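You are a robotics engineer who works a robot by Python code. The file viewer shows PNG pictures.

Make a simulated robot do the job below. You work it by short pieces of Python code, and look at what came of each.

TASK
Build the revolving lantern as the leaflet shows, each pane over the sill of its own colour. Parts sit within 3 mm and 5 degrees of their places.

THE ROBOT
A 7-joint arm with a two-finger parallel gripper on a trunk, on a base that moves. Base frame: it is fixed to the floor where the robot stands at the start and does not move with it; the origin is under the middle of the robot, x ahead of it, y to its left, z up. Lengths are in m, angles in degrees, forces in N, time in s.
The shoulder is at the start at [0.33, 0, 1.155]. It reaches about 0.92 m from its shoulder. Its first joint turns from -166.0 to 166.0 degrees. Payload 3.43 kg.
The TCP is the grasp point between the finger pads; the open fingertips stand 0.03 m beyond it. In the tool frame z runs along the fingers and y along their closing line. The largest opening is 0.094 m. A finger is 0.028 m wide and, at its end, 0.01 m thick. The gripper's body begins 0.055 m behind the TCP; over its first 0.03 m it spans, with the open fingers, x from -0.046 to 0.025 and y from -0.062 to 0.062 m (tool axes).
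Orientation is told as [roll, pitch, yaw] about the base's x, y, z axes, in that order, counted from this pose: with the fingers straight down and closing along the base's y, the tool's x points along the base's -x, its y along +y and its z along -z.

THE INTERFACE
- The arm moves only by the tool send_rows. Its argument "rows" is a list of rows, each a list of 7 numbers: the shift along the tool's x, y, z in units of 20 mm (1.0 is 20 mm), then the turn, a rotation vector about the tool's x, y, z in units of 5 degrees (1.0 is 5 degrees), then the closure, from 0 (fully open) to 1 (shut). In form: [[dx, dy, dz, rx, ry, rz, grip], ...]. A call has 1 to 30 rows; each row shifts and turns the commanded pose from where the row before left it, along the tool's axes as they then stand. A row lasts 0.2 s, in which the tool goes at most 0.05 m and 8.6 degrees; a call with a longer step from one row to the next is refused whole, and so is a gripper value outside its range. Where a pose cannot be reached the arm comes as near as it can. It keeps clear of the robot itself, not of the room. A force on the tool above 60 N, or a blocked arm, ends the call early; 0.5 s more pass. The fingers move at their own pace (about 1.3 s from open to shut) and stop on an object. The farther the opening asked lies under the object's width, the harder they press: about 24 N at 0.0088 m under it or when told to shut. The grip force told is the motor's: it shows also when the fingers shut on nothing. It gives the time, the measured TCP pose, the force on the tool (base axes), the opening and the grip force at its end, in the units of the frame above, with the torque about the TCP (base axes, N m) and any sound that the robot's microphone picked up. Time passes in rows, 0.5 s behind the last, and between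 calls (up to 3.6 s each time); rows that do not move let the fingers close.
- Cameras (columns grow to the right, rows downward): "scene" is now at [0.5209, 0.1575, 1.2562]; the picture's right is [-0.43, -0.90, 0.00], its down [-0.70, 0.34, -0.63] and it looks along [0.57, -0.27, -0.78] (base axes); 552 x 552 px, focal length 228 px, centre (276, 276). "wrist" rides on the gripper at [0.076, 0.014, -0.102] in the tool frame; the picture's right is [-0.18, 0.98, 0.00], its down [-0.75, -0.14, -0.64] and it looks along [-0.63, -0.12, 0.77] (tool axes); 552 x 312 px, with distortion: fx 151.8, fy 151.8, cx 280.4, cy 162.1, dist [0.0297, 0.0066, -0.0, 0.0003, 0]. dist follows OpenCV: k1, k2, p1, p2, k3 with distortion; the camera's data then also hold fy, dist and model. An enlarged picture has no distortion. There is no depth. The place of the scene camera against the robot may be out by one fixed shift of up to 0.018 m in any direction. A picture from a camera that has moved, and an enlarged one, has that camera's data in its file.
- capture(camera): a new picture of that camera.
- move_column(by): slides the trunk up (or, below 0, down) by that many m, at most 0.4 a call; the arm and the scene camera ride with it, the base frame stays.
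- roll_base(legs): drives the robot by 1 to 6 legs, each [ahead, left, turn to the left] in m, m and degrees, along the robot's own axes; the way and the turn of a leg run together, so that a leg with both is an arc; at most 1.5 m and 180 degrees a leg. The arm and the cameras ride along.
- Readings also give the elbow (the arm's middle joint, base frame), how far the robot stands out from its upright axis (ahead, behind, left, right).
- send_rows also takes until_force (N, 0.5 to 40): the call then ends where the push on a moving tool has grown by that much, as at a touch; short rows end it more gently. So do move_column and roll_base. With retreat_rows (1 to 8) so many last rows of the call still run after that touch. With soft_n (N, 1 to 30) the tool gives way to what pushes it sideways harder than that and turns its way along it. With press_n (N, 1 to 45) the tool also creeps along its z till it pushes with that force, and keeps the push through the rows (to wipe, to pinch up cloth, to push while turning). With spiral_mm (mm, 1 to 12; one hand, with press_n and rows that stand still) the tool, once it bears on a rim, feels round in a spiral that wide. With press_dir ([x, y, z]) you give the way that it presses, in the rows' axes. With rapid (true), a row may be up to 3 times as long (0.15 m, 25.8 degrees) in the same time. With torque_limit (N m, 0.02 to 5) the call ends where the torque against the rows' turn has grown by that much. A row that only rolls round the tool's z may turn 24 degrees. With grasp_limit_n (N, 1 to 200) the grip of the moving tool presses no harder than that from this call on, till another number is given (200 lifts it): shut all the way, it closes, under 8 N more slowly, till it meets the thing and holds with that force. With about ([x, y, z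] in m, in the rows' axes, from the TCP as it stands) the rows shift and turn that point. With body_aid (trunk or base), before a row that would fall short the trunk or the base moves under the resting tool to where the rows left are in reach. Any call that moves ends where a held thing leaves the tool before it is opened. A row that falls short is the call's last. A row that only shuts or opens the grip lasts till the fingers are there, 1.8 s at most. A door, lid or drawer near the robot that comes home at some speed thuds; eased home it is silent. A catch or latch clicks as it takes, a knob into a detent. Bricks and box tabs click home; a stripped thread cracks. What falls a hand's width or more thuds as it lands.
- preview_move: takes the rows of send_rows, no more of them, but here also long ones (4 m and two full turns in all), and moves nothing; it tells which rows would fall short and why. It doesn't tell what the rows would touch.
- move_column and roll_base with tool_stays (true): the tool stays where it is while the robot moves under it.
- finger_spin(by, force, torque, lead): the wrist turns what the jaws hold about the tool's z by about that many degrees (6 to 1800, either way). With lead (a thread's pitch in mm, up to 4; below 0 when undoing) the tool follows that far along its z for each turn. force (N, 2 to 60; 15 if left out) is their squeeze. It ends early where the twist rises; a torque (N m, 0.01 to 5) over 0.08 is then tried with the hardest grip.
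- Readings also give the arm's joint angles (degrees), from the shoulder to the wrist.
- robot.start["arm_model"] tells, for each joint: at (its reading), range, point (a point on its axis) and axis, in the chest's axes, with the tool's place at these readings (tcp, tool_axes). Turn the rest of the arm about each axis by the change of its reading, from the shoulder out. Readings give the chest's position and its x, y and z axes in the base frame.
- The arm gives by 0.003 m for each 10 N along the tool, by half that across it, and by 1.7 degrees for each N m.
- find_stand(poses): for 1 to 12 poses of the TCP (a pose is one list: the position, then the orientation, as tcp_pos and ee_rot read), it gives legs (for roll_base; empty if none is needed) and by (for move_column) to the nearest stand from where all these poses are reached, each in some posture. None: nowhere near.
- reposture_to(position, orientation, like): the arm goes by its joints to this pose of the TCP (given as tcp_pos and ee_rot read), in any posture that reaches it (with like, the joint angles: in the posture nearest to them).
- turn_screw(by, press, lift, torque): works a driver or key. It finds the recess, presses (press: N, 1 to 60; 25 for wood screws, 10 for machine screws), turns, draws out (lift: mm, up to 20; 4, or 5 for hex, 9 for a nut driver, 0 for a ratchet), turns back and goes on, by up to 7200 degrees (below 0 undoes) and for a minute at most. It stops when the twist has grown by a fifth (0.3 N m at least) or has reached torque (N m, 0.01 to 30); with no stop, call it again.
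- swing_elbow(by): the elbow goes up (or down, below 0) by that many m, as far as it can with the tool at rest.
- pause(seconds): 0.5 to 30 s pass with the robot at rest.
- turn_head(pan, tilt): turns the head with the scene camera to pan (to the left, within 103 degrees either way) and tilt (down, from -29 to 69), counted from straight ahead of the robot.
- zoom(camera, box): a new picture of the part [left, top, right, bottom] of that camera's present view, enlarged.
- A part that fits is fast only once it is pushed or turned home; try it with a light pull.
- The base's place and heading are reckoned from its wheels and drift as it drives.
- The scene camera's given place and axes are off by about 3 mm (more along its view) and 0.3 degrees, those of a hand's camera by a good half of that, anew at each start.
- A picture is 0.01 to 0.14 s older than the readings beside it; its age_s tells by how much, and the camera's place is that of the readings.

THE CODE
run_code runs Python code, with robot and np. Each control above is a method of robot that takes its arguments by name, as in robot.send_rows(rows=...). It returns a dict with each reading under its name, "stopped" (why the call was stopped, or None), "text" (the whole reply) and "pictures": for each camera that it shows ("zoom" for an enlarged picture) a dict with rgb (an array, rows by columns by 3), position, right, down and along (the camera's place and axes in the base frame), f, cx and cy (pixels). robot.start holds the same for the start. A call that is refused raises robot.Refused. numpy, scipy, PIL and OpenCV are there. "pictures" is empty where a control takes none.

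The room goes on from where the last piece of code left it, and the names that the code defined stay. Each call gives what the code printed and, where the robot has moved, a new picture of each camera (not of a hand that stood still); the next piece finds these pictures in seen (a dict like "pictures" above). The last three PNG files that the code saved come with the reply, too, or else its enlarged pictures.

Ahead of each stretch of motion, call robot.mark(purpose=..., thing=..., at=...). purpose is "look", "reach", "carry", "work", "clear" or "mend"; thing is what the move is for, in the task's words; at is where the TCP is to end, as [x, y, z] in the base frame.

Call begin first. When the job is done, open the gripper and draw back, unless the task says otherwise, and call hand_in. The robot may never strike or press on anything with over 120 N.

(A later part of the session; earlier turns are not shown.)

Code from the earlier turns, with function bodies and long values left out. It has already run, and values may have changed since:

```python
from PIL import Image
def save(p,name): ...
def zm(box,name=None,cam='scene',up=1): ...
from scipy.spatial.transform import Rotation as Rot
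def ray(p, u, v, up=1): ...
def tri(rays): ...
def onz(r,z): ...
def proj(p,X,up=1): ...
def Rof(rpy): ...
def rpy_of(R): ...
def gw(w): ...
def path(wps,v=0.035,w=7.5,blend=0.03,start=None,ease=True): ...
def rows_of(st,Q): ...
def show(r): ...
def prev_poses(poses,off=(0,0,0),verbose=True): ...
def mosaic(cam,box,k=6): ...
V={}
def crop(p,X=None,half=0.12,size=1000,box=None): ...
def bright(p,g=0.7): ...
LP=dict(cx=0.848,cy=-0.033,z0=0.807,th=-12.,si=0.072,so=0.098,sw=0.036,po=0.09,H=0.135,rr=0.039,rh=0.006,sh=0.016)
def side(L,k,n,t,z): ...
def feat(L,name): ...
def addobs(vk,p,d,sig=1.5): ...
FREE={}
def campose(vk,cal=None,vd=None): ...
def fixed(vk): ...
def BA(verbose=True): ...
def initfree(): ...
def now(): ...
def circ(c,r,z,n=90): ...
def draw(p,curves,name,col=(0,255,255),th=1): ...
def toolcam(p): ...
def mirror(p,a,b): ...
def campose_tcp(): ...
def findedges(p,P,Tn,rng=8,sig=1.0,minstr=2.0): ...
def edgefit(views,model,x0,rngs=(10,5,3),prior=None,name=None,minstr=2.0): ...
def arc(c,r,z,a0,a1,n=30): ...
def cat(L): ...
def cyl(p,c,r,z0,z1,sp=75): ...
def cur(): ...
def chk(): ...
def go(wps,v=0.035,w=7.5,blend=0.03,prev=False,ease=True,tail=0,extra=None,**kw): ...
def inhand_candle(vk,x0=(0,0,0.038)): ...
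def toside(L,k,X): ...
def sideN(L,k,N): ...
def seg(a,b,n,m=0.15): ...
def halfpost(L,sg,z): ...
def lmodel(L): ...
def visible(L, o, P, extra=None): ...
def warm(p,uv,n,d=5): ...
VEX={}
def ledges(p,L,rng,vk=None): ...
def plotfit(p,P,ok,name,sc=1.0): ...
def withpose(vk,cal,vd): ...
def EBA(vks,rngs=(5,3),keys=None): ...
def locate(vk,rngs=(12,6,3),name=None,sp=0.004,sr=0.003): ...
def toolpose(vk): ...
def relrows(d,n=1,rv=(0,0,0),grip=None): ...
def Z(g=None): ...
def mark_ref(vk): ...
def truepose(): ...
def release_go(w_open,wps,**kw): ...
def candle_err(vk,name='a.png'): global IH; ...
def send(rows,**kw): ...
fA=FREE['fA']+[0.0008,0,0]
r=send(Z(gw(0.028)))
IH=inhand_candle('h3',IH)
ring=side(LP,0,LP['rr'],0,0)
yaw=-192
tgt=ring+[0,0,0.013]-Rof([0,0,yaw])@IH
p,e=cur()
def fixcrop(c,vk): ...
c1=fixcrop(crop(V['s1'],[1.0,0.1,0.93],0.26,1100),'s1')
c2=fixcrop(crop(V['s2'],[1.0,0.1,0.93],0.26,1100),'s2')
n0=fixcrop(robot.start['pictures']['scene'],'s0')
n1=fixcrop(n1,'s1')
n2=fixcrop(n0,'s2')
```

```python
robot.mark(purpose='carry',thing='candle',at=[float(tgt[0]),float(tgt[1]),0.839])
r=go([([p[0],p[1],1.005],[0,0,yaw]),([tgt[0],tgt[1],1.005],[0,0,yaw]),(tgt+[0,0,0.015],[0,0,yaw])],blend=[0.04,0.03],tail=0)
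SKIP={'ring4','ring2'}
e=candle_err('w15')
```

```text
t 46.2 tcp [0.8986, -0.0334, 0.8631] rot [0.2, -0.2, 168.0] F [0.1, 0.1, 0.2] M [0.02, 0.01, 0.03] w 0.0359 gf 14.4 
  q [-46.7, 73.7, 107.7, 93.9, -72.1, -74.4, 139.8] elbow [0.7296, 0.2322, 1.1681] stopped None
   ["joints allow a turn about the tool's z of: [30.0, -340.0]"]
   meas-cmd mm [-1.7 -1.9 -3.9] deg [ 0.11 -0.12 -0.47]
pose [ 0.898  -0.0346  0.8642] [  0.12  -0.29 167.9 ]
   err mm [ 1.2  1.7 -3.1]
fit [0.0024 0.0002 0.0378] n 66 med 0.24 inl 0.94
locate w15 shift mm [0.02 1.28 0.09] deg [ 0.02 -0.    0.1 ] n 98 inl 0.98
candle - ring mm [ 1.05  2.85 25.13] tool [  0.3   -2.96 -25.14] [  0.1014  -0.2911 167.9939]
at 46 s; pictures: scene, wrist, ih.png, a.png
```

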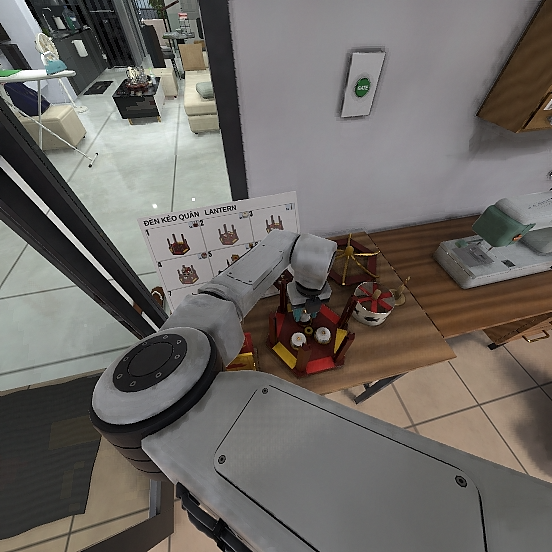

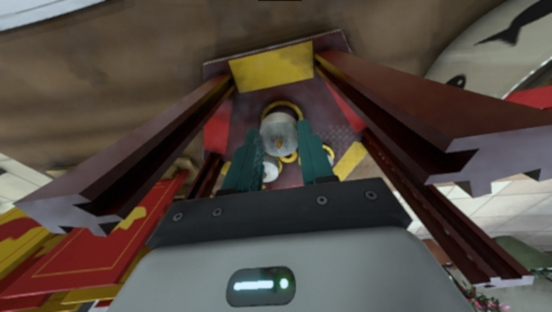

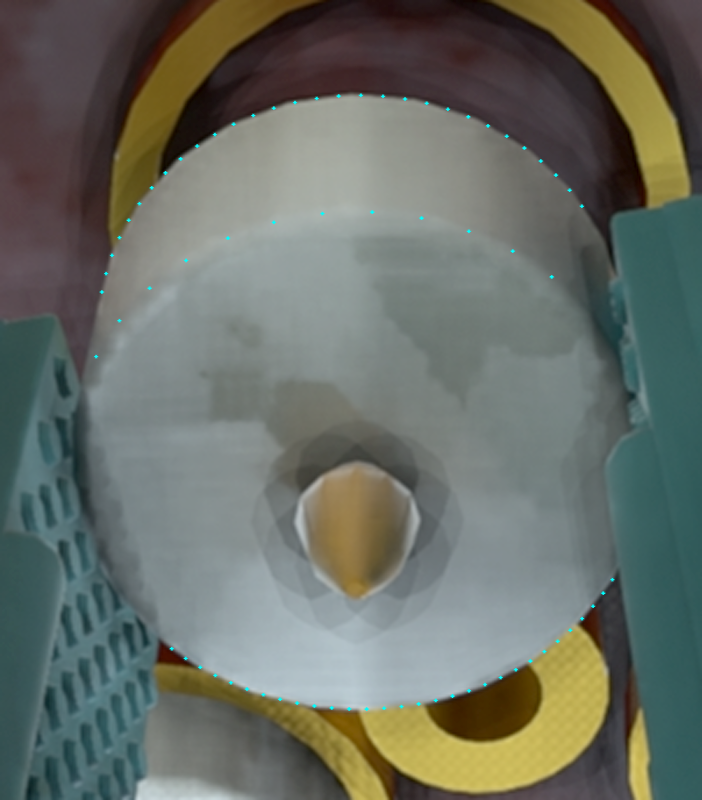

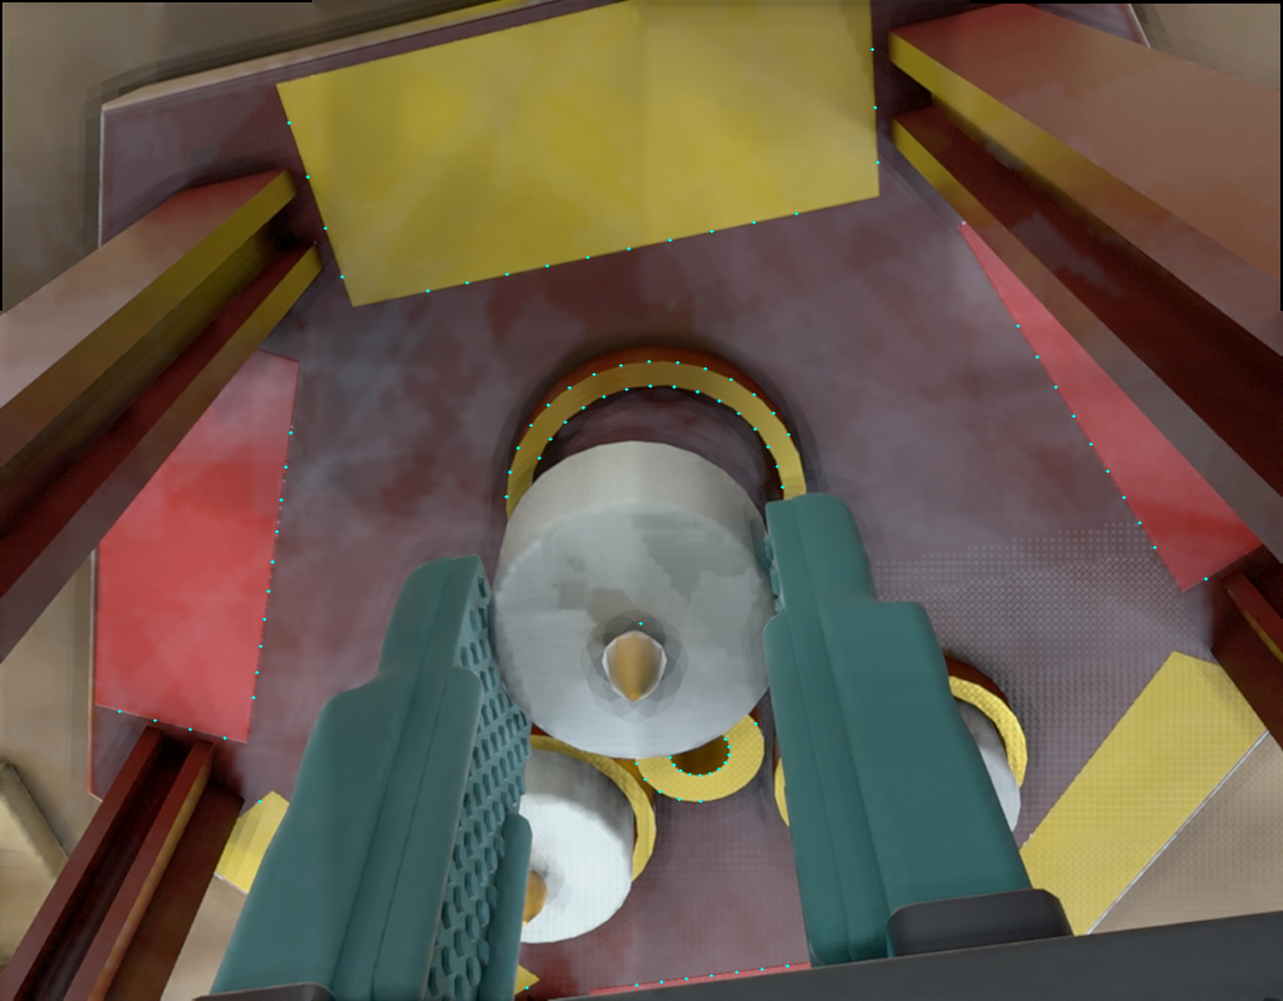

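```python
r=send(relrows([-e[0]*0.9,-e[1]*0.9,-0.006],1)+relrows([0,0,0.0095-e[2]+0.006],2))
e=candle_err('w16')
if np.hypot(*e[:2])<0.0016:
    rows=relrows([-e[0]*0.7,-e[1]*0.7,-0.001],1)+relrows([0,0,-e[2]-0.0008],5)
    r=send(rows,until_force=4)
    e=candle_err('w17')
```

```text
t 47.0 tcp [0.8967, -0.0365, 0.8496] rot [0.2, -0.2, 168.0] F [-1.0, 0.7, -1.0] M [-0.03, 0.0, 0.01] w 0.0359 gf 14.1 
  q [-46.2, 72.3, 108.4, 92.7, -70.9, -73.5, 139.8] elbow [0.7293, 0.2243, 1.1623] stopped None
   ["joints allow a turn about the tool's z of: [30.0, -350.0]"]
   meas-cmd mm [-1.4 -2.6 -1.8] deg [ 0.13 -0.09 -0.39]
fit [0.0024 0.0002 0.0377] n 69 med 0.24 inl 0.9
locate w16 shift mm [-0.35  1.14 -0.59] deg [-0.04 -0.03  0.03] n 100 inl 0.98
candle - ring mm [ 0.13 -0.6  10.94] tool [  0.19   0.59 -10.94] [  0.1299  -0.2899 168.0035]
t 49.0 tcp [0.8968, -0.0356, 0.8393] rot [0.2, -0.2, 168.0] F [0.2, -0.3, 1.3] M [0.0, -0.07, 0.01] w 0.0359 gf 13.7 
  q [-46.1, 71.3, 109.0, 91.7, -70.1, -72.8, 140.2] elbow [0.7275, 0.2232, 1.1512] stopped stopped in row 6: the force on the tool changed by as much as was asked; the commanded pose now lies on the row's line, as far along as the tool got
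   ["joints allow a turn about the tool's z of: [30.0, -360.0]", "stopped in row 6: the force on the tool changed by as much as was asked; the commanded pose now lies on the row's line, as far along as the tool got"]
   meas-cmd mm [-2.8 -2.6 -1.8] deg [ 0.15  0.05 -0.33]
fit [0.0025 0.0002 0.0376] n 55 med 0.28 inl 0.76
locate w17 shift mm [0.24 1.12 0.16] deg [-0.04 -0.16 -0.04] n 93 inl 0.99
candle - ring mm [-0.44 -0.21  0.32] tool [-0.39  0.3  -0.32] [  0.1221  -0.3044 168.0027]
at 49 s; pictures: scene, wrist, ih.png, a.png
```

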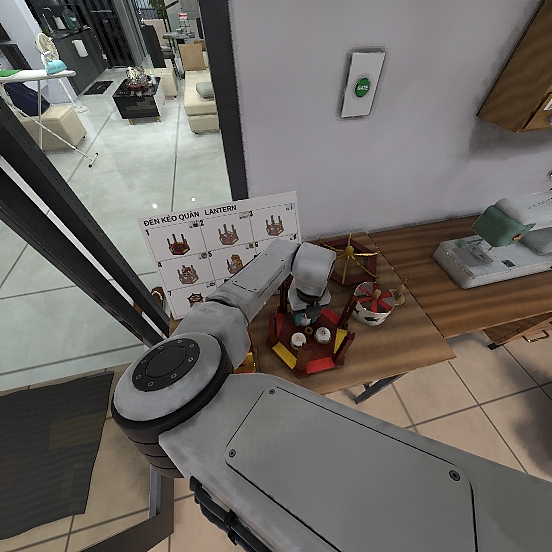

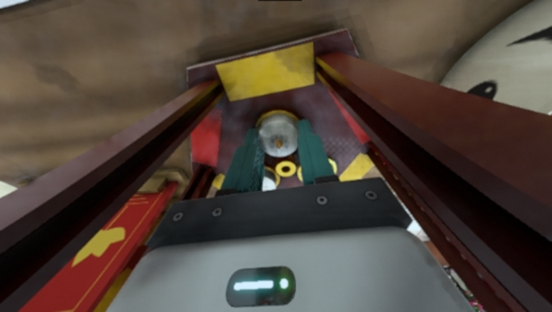

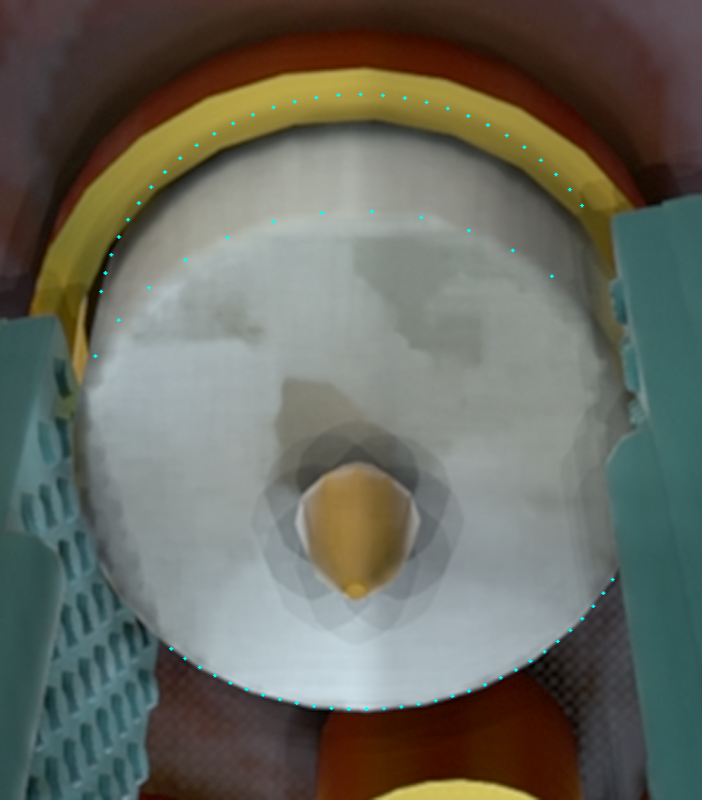

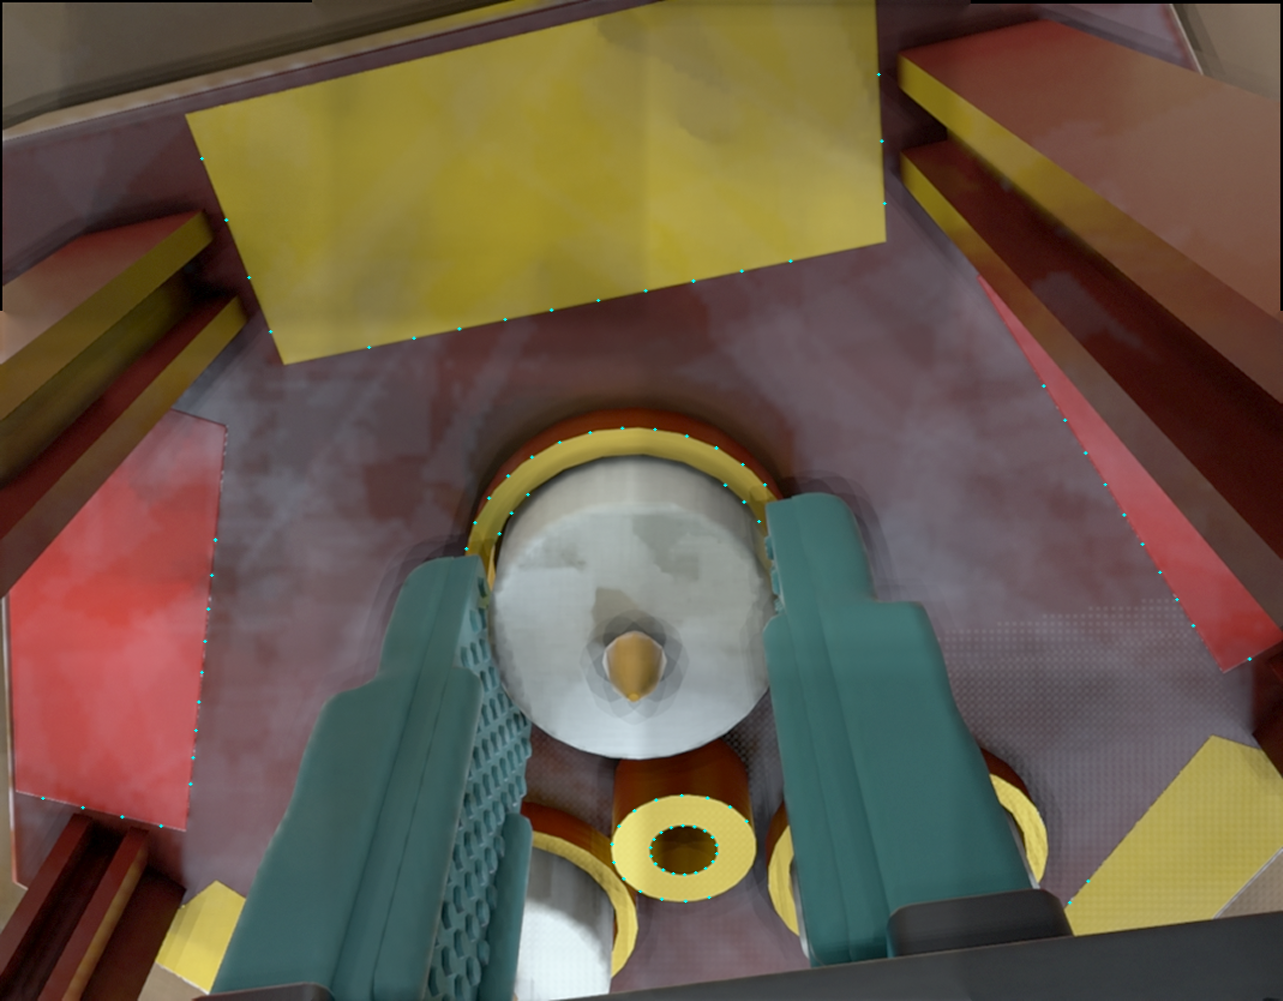

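```python
VEX.update({k:([],set()) for k in['s0','s1','s2','w1','w4','w5']});VEX.update(w10=([],{'ring4'}),w11=([],{'ring4'}),w15=([],{'ring4','ring2'}),w16=([],{'ring4','ring2'}))
addobs('w9',V['w9'],{},1)
E=EBA(['s0','s1','s2','w1','w4','w5','w6','w10','w11','w15','w16'],rngs=(3,))
print(FREE)
S=FREE['sptip']
def montage(ims,name):
    H=max(i.shape[0] for i in ims);Image.fromarray(np.hstack([np.pad(i,((0,H-i.shape[0]),(0,0),(0,0))) for i in ims])).save(name)
CS={k:crop(fixed(k),[S[0],S[1],0.83],0.062,600) for k in['s0','s1','w2']}
montage([bright(c)['rgb'] for c in CS.values()],'a.png')
zm([255,222,278,245] ,None)
c=crop(V['s0'],box=[0,0,1979,1079],size=1979)
```

```text
{'cx': (0.8603, 0.00015), 'cy': (-0.02897, 0.00015), 'z0': (0.8015, 0.00197), 'th': (-12.04891, 0.05645), 'si': (0.07592, 7e-05), 'sw': (0.03698, 4e-05), 'po': (0.09403, 8e-05), 'H': (0.13966, 0.00012), 'rr': (0.03997, 4e-05), 'rh': (0.00674, 3e-05), 'sh': (0.01574, 3e-05), 'pi': (0.08181, 7e-05), 'gi': (0.08488, 8e-05), 'go': (0.09099, 8e-05), 'tl': (0.03895, 4e-05), 'tg': (0.04412, 4e-05), 'ri': (0.01958, 2e-05), 'ro': (0.02295, 2e-05), 'ki': (0.00518, 2e-05), 'ko': (0.01102, 2e-05)}
cal {'scene': array([-0.0094, -0.002 , -0.0114, -0.0021, -0.0013,  0.0018]), 'wrist': array([ 0.0011,  0.0002,  0.0006, -0.0003, -0.0029,  0.0033])} [0.0002 0.0013 0.0015 0.0004 0.0007 0.0008]
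s0 [ 0.0027 -0.0007  0.0001  0.     -0.0001 -0.0017] 394 med 0.03
s1 [-0.     -0.      0.0001  0.0001  0.0001  0.    ] 467 med 0.04
s2 [-0.      0.     -0.0001 -0.      0.      0.    ] 486 med 0.03
w1 [ 0.0002  0.0001  0.0001 -0.0005  0.0002 -0.0006] 392 med 0.25
w4 [-0.0001  0.0001  0.0001 -0.      0.0003 -0.0006] 317 med 0.06
w5 [-0.      0.0004  0.0001  0.0005 -0.0004  0.0005] 163 med 0.19
w6 [-0.0005 -0.0003 -0.0004 -0.0004  0.0006  0.0002] 119 med 0.12
w10 [ 0.0004 -0.0002 -0.0002  0.0002 -0.0006  0.0001] 102 med 0.13
w11 [-0.0002 -0.0005  0.0007 -0.0006 -0.      0.0003] 132 med 0.18
w15 [ 0.0004  0.0003  0.0002  0.0004 -0.0001  0.0006] 98 med 0.17
w16 [ 0.      0.0002 -0.0006 -0.0002 -0.0001 -0.0002] 100 med 0.15
{'rt2': array([ 0.9251, -0.3363,  0.8115]), 'fB': array([ 0.6998, -0.2618,  0.8063]), 'hub': array([ 0.8552, -0.2398,  0.8775]), 'fA': array([ 0.764 , -0.1792,  0.8065]), 'sptip': array([ 0.8516, -0.3472,  0.8916]), 'fC': array([ 0.7701, -0.3217,  0.8067]), 'rt1': array([ 0.9521, -0.2127,  0.8117])}
at 49 s; pictures: a.png
```

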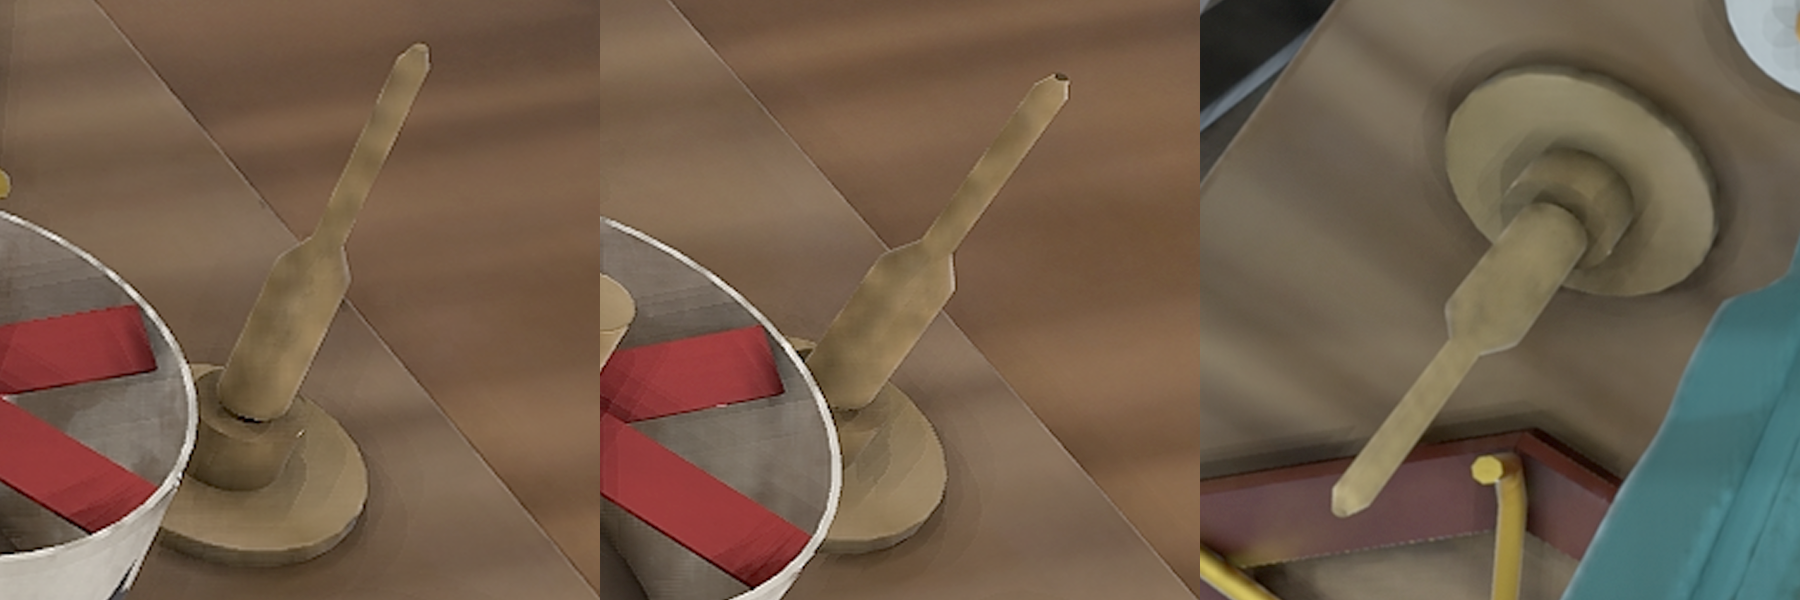

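```python
def sil(p,A,B,r,n=12):
    a=(B-A)/np.linalg.norm(B-A);out=[]
    v=p['position']-A;v=v-(v@a)*a;D=np.linalg.norm(v);v/=D;w=np.cross(a,v)
    for sg in(1,-1):
        off=r*(sg*w*np.sqrt(1-(r/D)**2)+v*r/D);out.append(seg(A+off,B+off,n,0.0))
    return cat(out)
vs=[fixed(k) for k in('s0','s1','s2','w2')]
def ax(x,z): return np.array([x[0]+x[2]*(z-0.84),x[1]+x[3]*(z-0.84),z])
def spm(x,i): return cat([sil(vs[i],ax(x,0.855),ax(x,0.885),x[4]),sil(vs[i],ax(x,0.817),ax(x,0.837),x[5])])
xs=edgefit(vs,spm,[S[0],S[1],0,0,0.003,0.0075],rngs=(8,4,3),name='a.png',minstr=1.5)
def zon(p,u,v,x=None):
    o,d=ray(p,u,v);return tri([(o,d),(ax(xs,0.8),(ax(xs,0.9)-ax(xs,0.8))/np.linalg.norm(ax(xs,0.9)-ax(xs,0.8)))])[0][2]
for n,uv in[('tip',(420,45)),('pin start',(327,242)),('body top',(312,273)),('body bottom',(254,402)),('cup foot',(237,463))]: print(n,zon(CS['s0'],*uv))
Hh=FREE['hub']
vs=[fixed(k) for k in('s0','s1','s2','w4b')]
def dm(x,i):
    p=vs[i];d=p['position'][:2]-x[:2];a=np.degrees(np.arctan2(d[1],d[0]))
    return cat([arc(x[:2],x[2],x[3],a+110,a+250),arc(x[:2],x[2],x[4],a-50,a+50),arc(x[:2],x[5],x[6],a+100,a+260,10),sil(p,np.r_[x[:2],0.858],np.r_[x[:2],0.872],x[5],5)])
xd=edgefit(vs,dm,[Hh[0],Hh[1],0.055,0.85,0.783,0.009,0.8775],rngs=(25,12,5,3),name='b.png')
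```

```text
fit [ 0.8521 -0.3473  0.0005  0.0003  0.0031  0.0075] n 190 med 0.06 inl 0.94
tip 0.892059364982218
pin start 0.8447247768557935
body top 0.8367283444814118
body bottom 0.8021184392401135
cup foot 0.7856997362429566
fit [ 0.855  -0.24    0.0549  0.8513  0.7814  0.008   0.877 ] n 258 med 0.13 inl 0.96
at 49 s; pictures: a.png, b.png
```

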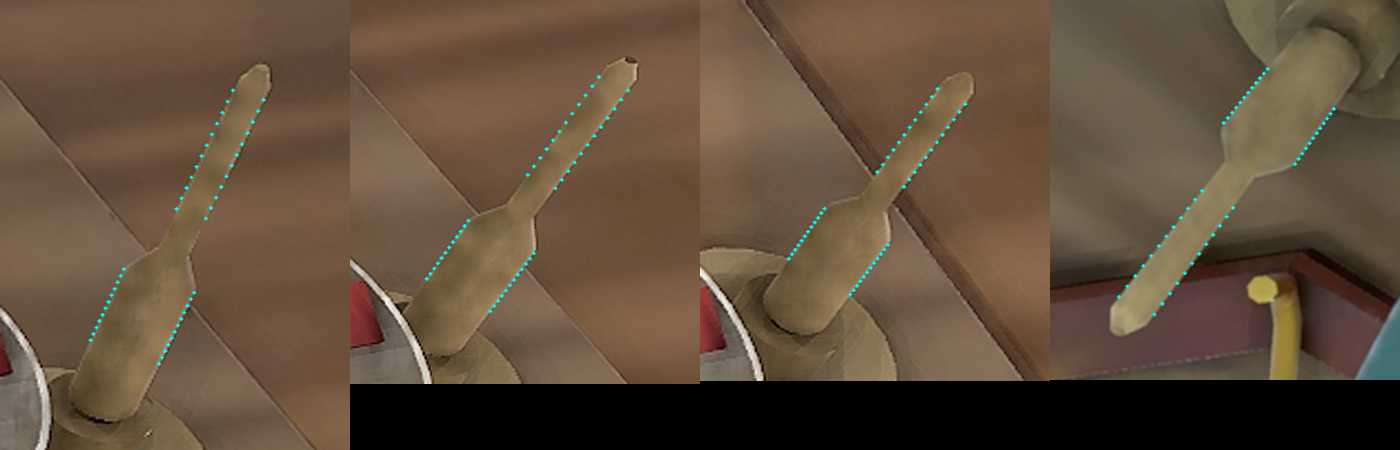

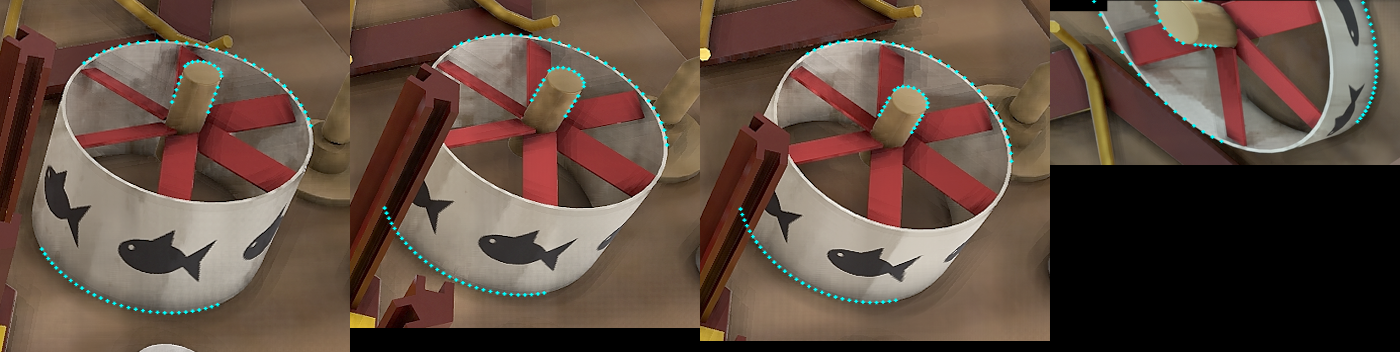

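```python
p,e=cur();SP=np.array([xs[0],xs[1]]);DR=xd.copy()
robot.mark(purpose='reach',thing='spindle',at=[float(SP[0]),float(SP[1]),0.846])
r=release_go(0.050,[([p[0],p[1],1.0],[0,0,-192]),([SP[0],SP[1],1.0],[0,0,-152],gw(0.04)),([SP[0],SP[1],0.875],[0,0,-150])],blend=[0.035,0.07],tail=0)
V['w18']=mosaic('wrist',[225,85,335,200],k=6);save(V['w18'],'a.png')
V['s4']=mosaic('scene',[255,270,365,385]);save(bright(V['s4']),'b.png')
```

```text
t 53.8 tcp [0.8528, -0.3468, 0.875] rot [-0.1, 0.3, -149.9] F [0.8, 0.4, -1.0] M [0.01, -0.01, -0.02] w 0.0408 gf 0.0 
  q [-1.6, 69.9, 96.6, 76.0, -71.5, -79.3, 72.5] elbow [0.8114, -0.0283, 1.1545] stopped None
   ["joints allow a turn about the tool's z of: [100.0, -280.0]"]
   meas-cmd mm [-3.1 -1.6 -1.7] deg [ 0.42 -0.08 -0.21]
pose [ 0.8535 -0.3463  0.8759] [  -0.17    0.25 -149.88]
   err mm [1.4 0.9 0.9]
at 54 s; pictures: scene, wrist, a.png, b.png
```

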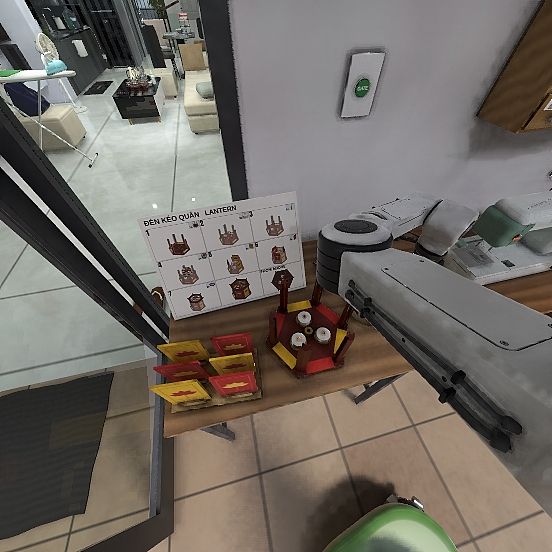

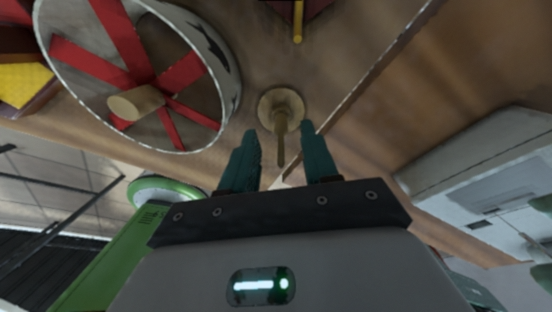

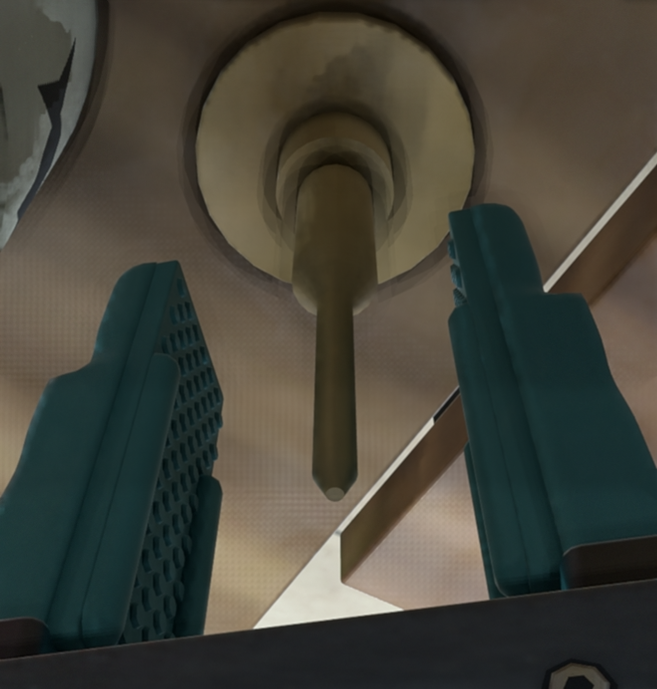

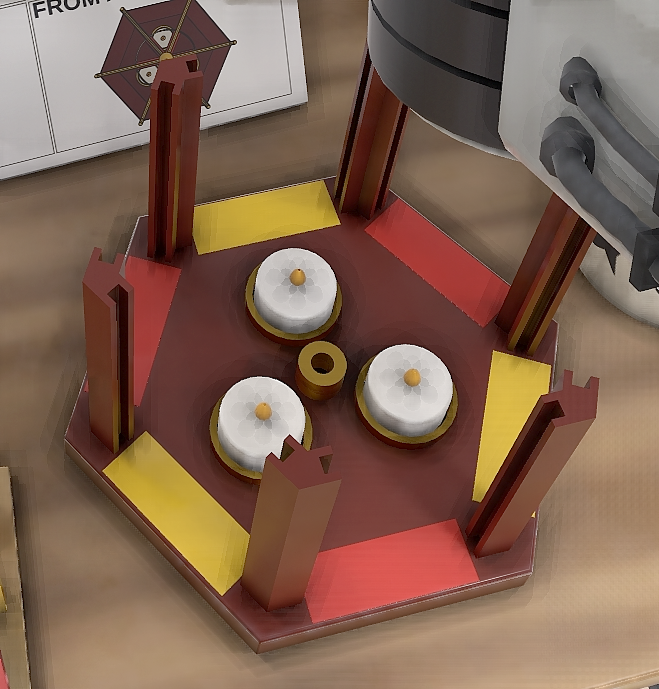

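```python
q=fixed('w18');X=onz(ray(q,335,494),0.892);p,e=cur();R=Rof(e);print(X,R.T@(X-p))
V['w18b']=mosaic('wrist',[40,0,250,165],k=5);save(bright(V['w18b']),'b.png')
d=np.r_[X[:2]-p[:2],0.8465-p[2]]
r=send(relrows([d[0],d[1],d[2]*0.3],1,grip=gw(0.03))+relrows([0,0,d[2]*0.7],2,grip=gw(0.028)));chk()
V['w19']=mosaic('wrist',[234,95,326,200],k=6);save(bright(V['w19']),'a.png')
```

```text
[ 0.8541 -0.3473  0.892 ] [ 0.0001  0.0011 -0.0161]
t 54.9 tcp [0.8527, -0.3473, 0.8447] rot [0.2, 0.6, -149.8] F [0.2, 0.2, 0.0] M [0.03, -0.02, 0.01] w 0.0279 gf 0.0 
  q [-0.7, 67.9, 98.2, 72.9, -70.1, -76.2, 73.5] elbow [0.8039, -0.0349, 1.1389] stopped None
   ["joints allow a turn about the tool's z of: [100.0, -280.0]"]
   meas-cmd mm [-2.6 -2.  -3.9] deg [ 0.15 -0.54 -0.2 ]
pose [ 0.8546 -0.3479  0.8444] [   0.3     0.51 -149.88]
at 55 s; pictures: scene, wrist, b.png, a.png
```

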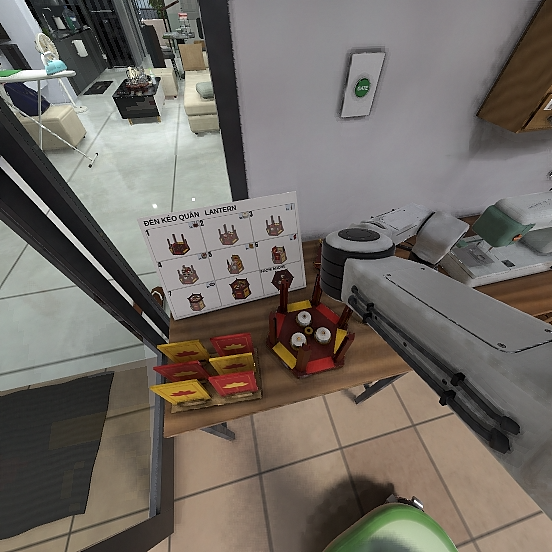

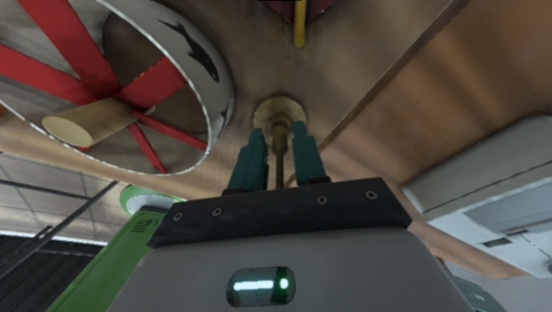

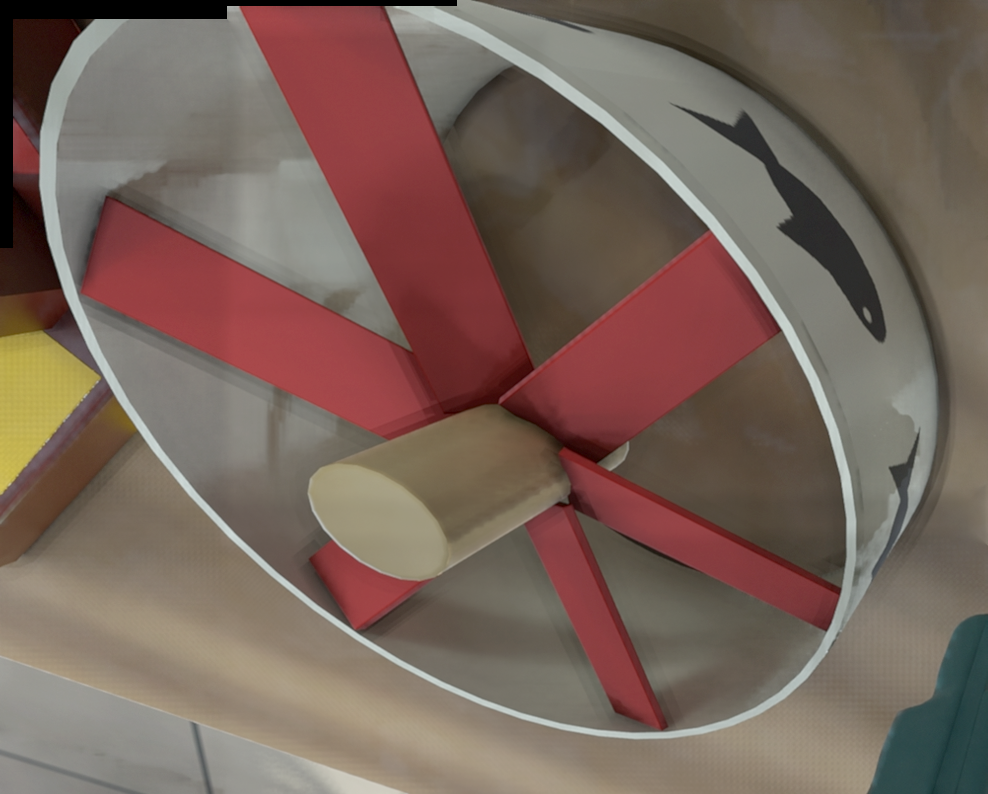

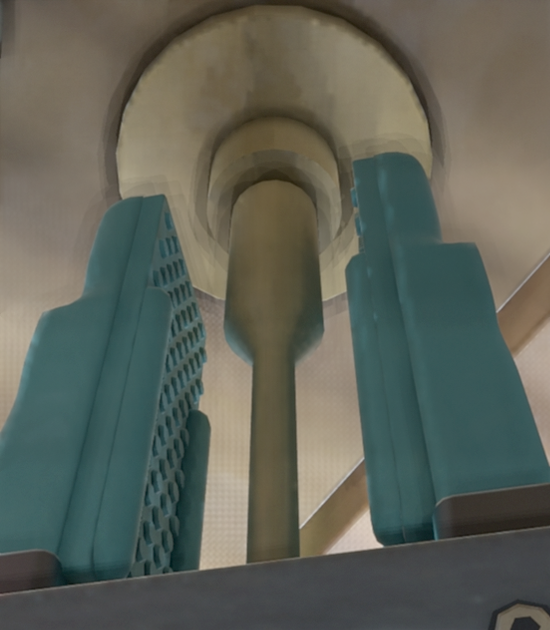

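```python
def inhand_sp(vk,x0,axis,name='ih.png',pin=True,tilt=0.004):
    q=toolcam(V[vk])
    def A(x,s): return np.array(x[:3])-s*np.array([x[3],x[4],1.])   # s = height above the shoulder
    def m(x,i):
        c=A(x,0);L=[sil(q,A(x,0.002),A(x,0.012),0.0075,8),arc(c[:2],0.0075,c[2],-55,75,14)]
        if pin: L+=[sil(q,A(x,0.048),A(x,0.068),0.00305,10)]
        return cat(L)
    return edgefit([q],m,x0,rngs=(10,5,3),prior=lambda x:(x[3:5]-axis[:2])/tilt*0.5,name=name,minstr=1.0)
p,e=cur();R=Rof(e);axis=R.T@np.array([0,0,-1.]);print(axis)
xh=inhand_sp('w19',[0,0,0.0425,axis[0],axis[1]],axis,name='a.png')
if abs(xh[1])<0.0016:
    r=send(Z(gw(0.005)),grasp_limit_n=20);chk()
    V['h4']=mosaic('wrist',[234,95,326,200],k=6);xh=inhand_sp('h4',[xh[0],0,xh[2],xh[3],0],np.array([axis[0],0]))
```

```text
[-0.0089 -0.0052  0.9999]
fit [-0.0021 -0.0006  0.0438  0.0205  0.0023] n 51 med 0.17 inl 0.84
t 55.7 tcp [0.853, -0.3473, 0.8451] rot [0.2, 0.6, -149.8] F [-0.3, 0.1, 0.4] M [0.01, -0.05, -0.03] w 0.0135 gf 18.7 
  q [-0.7, 68.0, 98.2, 72.9, -70.2, -76.2, 73.5] elbow [0.8055, -0.0318, 1.1408] stopped None
   ['mean force: [-0.07, 0.31, -0.02]', "joints allow a turn about the tool's z of: [100.0, -280.0]"]
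   meas-cmd mm [-2.3 -2.1 -3.5] deg [ 0.15 -0.49 -0.22]
pose [ 0.8549 -0.348   0.8447] [   0.27    0.47 -149.89]
fit [-0.0136 -0.0035  0.0667 -0.0098 -0.0144] n 44 med 0.4 inl 0.68
at 56 s; pictures: scene, wrist, a.png, ih.png
```

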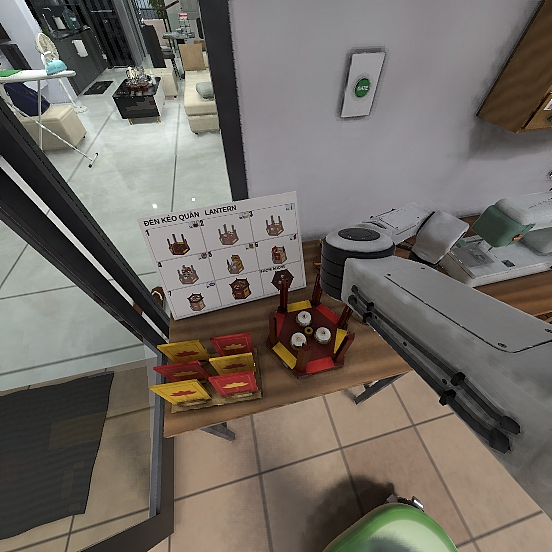

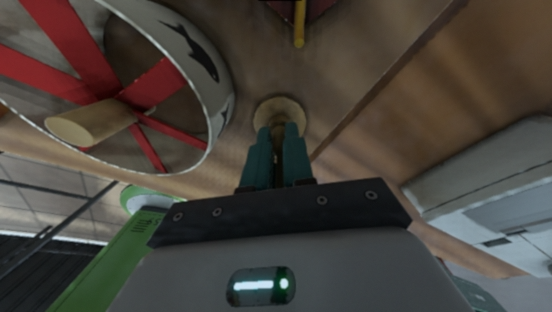

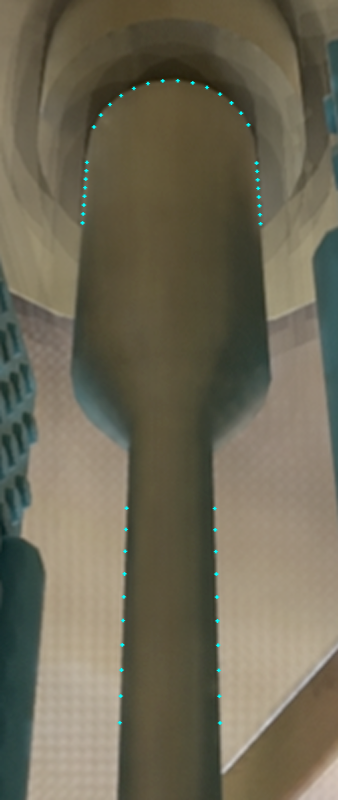

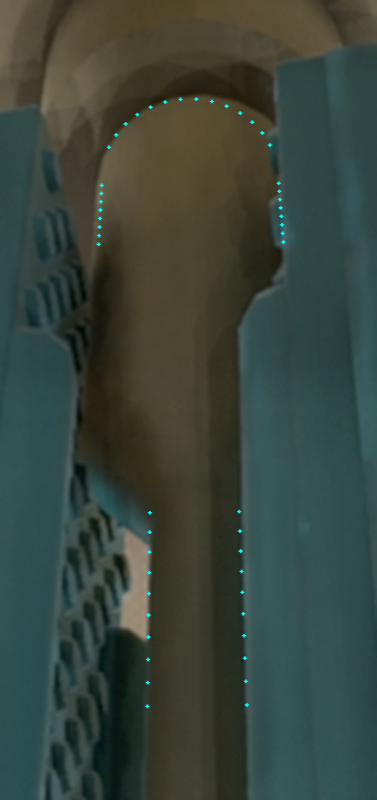

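```python
p,e=cur();SH=np.array([-0.0013,0.0001,0.0426]);AX=np.array([-0.009,0,1.]);AX/=np.linalg.norm(AX)
def ori_for(yaw,axis_tool):
    """orientation with this yaw in which axis_tool points straight down"""
    R=Rof([0,0,yaw]);a=R@axis_tool;b=np.array([0,0,-1.]);rv=np.cross(a,b);e=rpy_of(Rot.from_rotvec(rv).as_matrix()@R);e[2]+=360*np.round((yaw-e[2])/360);return e
sock=side(LP,0,0,0,LP['sh']);eo=ori_for(-132,AX);print(eo)
tgt=sock+[0,0,0.037]-Rof(eo)@SH
robot.mark(purpose='carry',thing='spindle',at=[float(tgt[0]),float(tgt[1]),0.86])
r=go([([p[0],p[1],0.875],[e[0],e[1],-150]),([p[0],p[1],1.025],[eo[0],eo[1],-146]),([tgt[0],tgt[1],1.025],eo),(tgt,eo)],blend=[0.005,0.08,0.04])
SKIP={'ring4','ring2','ring0'}
V['w20']=mosaic('wrist',[190,50,370,190],k=6);tp,R=locate('w20',name='a.png');mark_ref('w20')
save(bright(crop(V['w20'],box=[440,280,640,560],size=700)),'b.png')
print((tp+R@SH-sock)*1000,R@AX)
```

```text
[   0.        0.5156 -132.    ]
t 60.1 tcp [0.8603, -0.0286, 0.8985] rot [-0.1, 0.3, -132.2] F [0.3, 0.7, -0.3] M [-0.02, 0.02, 0.01] w 0.0135 gf 18.5 
  q [-52.7, 72.5, 103.9, 105.2, -68.9, -82.0, 76.0] elbow [0.7058, 0.255, 1.1636] stopped None
   ["joints allow a turn about the tool's z of: [100.0, -270.0]"]
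   meas-cmd mm [-0.6 -2.  -0.4] deg [ 0.06 -0.39 -0.5 ]
pose [ 0.8617 -0.028   0.899 ] [  -0.01    0.38 -132.29]
   err mm [0.9 0.2 2.2]
locate w20 shift mm [-0.47  0.2   0.1 ] deg [-0.    0.11  0.05] n 68 inl 0.99
[ 0.1177  0.2996 39.3767] [-0.0037 -0.0017 -1.    ]
at 60 s; pictures: scene, wrist, a.png, b.png
```

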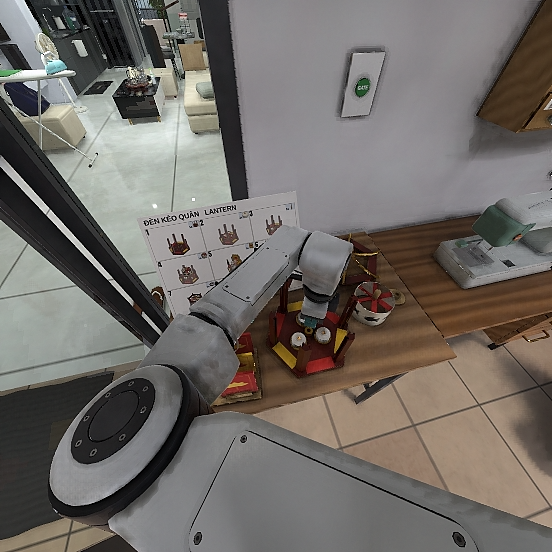

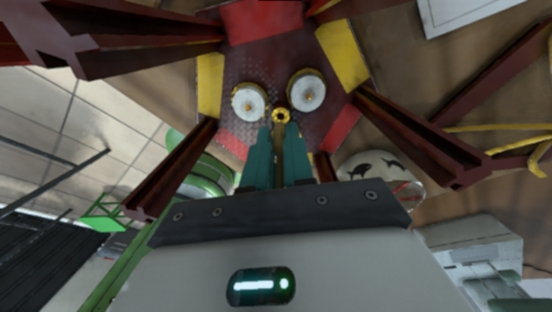

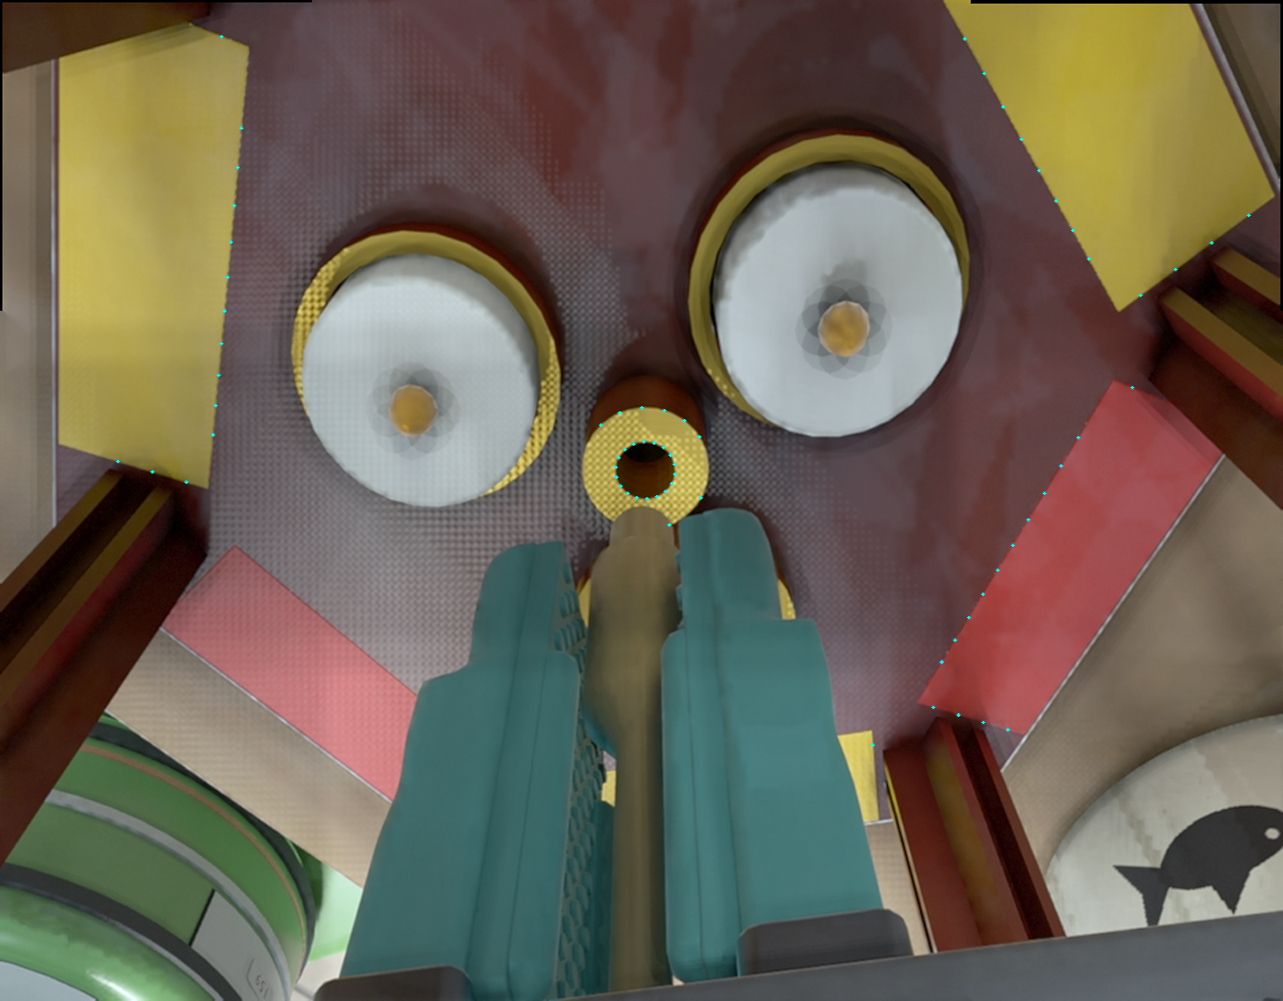

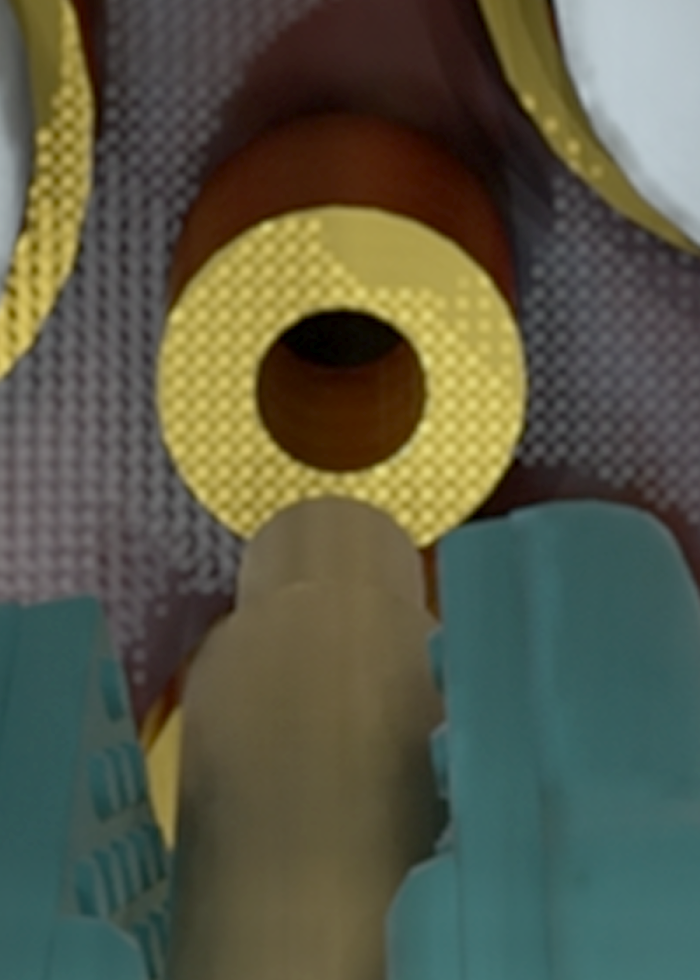

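```python
q=toolcam(V['w20'])
def pm(x,i):
    c=SH+AX*x[2];c[1]=x[0]
    return cat([arc(c[:2],x[1],c[2],-70,85,16),sil(q,c-AX*0.001,c-AX*0.005,x[1],4)])
xp=edgefit([q],pm,[0,0.0048,0.015],rngs=(8,4,3),name='a.png',minstr=1.0)
def sm(x,i): return arc([x[0],x[1]],0.0075,SH[2],-70,-35,6)
draw(crop(q,box=[440,330,640,560],size=700),[circ(SH[:2],0.0075,SH[2])],'b.png')
PEG=SH+AX*xp[2];PEG[1]=xp[0]
e=tp+R@PEG-sock;print(e*1000)
r=send(relrows([-e[0],-e[1],(0.0035-e[2])*0.4],1)+relrows([0,0,(0.0035-e[2])*0.6],2))
V['w21']=mosaic('wrist',[190,50,370,190],k=6);tp,R=locate('w21',name='c.png');mark_ref('w21');e=tp+R@PEG-sock;print(e*1000,R.T@e*1000)
```

```text
fit [-0.0002  0.005   0.0139] n 24 med 0.22 inl 0.88
[-0.124   0.4499 25.5213]
t 61.2 tcp [0.86, -0.0288, 0.8756] rot [-0.1, 0.3, -132.2] F [0.9, 0.0, 1.0] M [0.03, 0.0, -0.03] w 0.0135 gf 18.4 
  q [-52.4, 70.6, 105.5, 103.2, -66.9, -80.4, 76.7] elbow [0.7053, 0.2523, 1.1498] stopped None
   ["joints allow a turn about the tool's z of: [100.0, -270.0]"]
   meas-cmd mm [-1.3 -2.6 -1.7] deg [ 0.11 -0.34 -0.43]
locate w21 shift mm [0.46 0.62 0.66] deg [-0.07  0.03  0.03] n 62 inl 0.94
[ 0.2203 -0.336   2.769 ] [-0.0861  0.3861 -2.7699]
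at 61 s; pictures: scene, wrist, a.png, b.png, c.png
```

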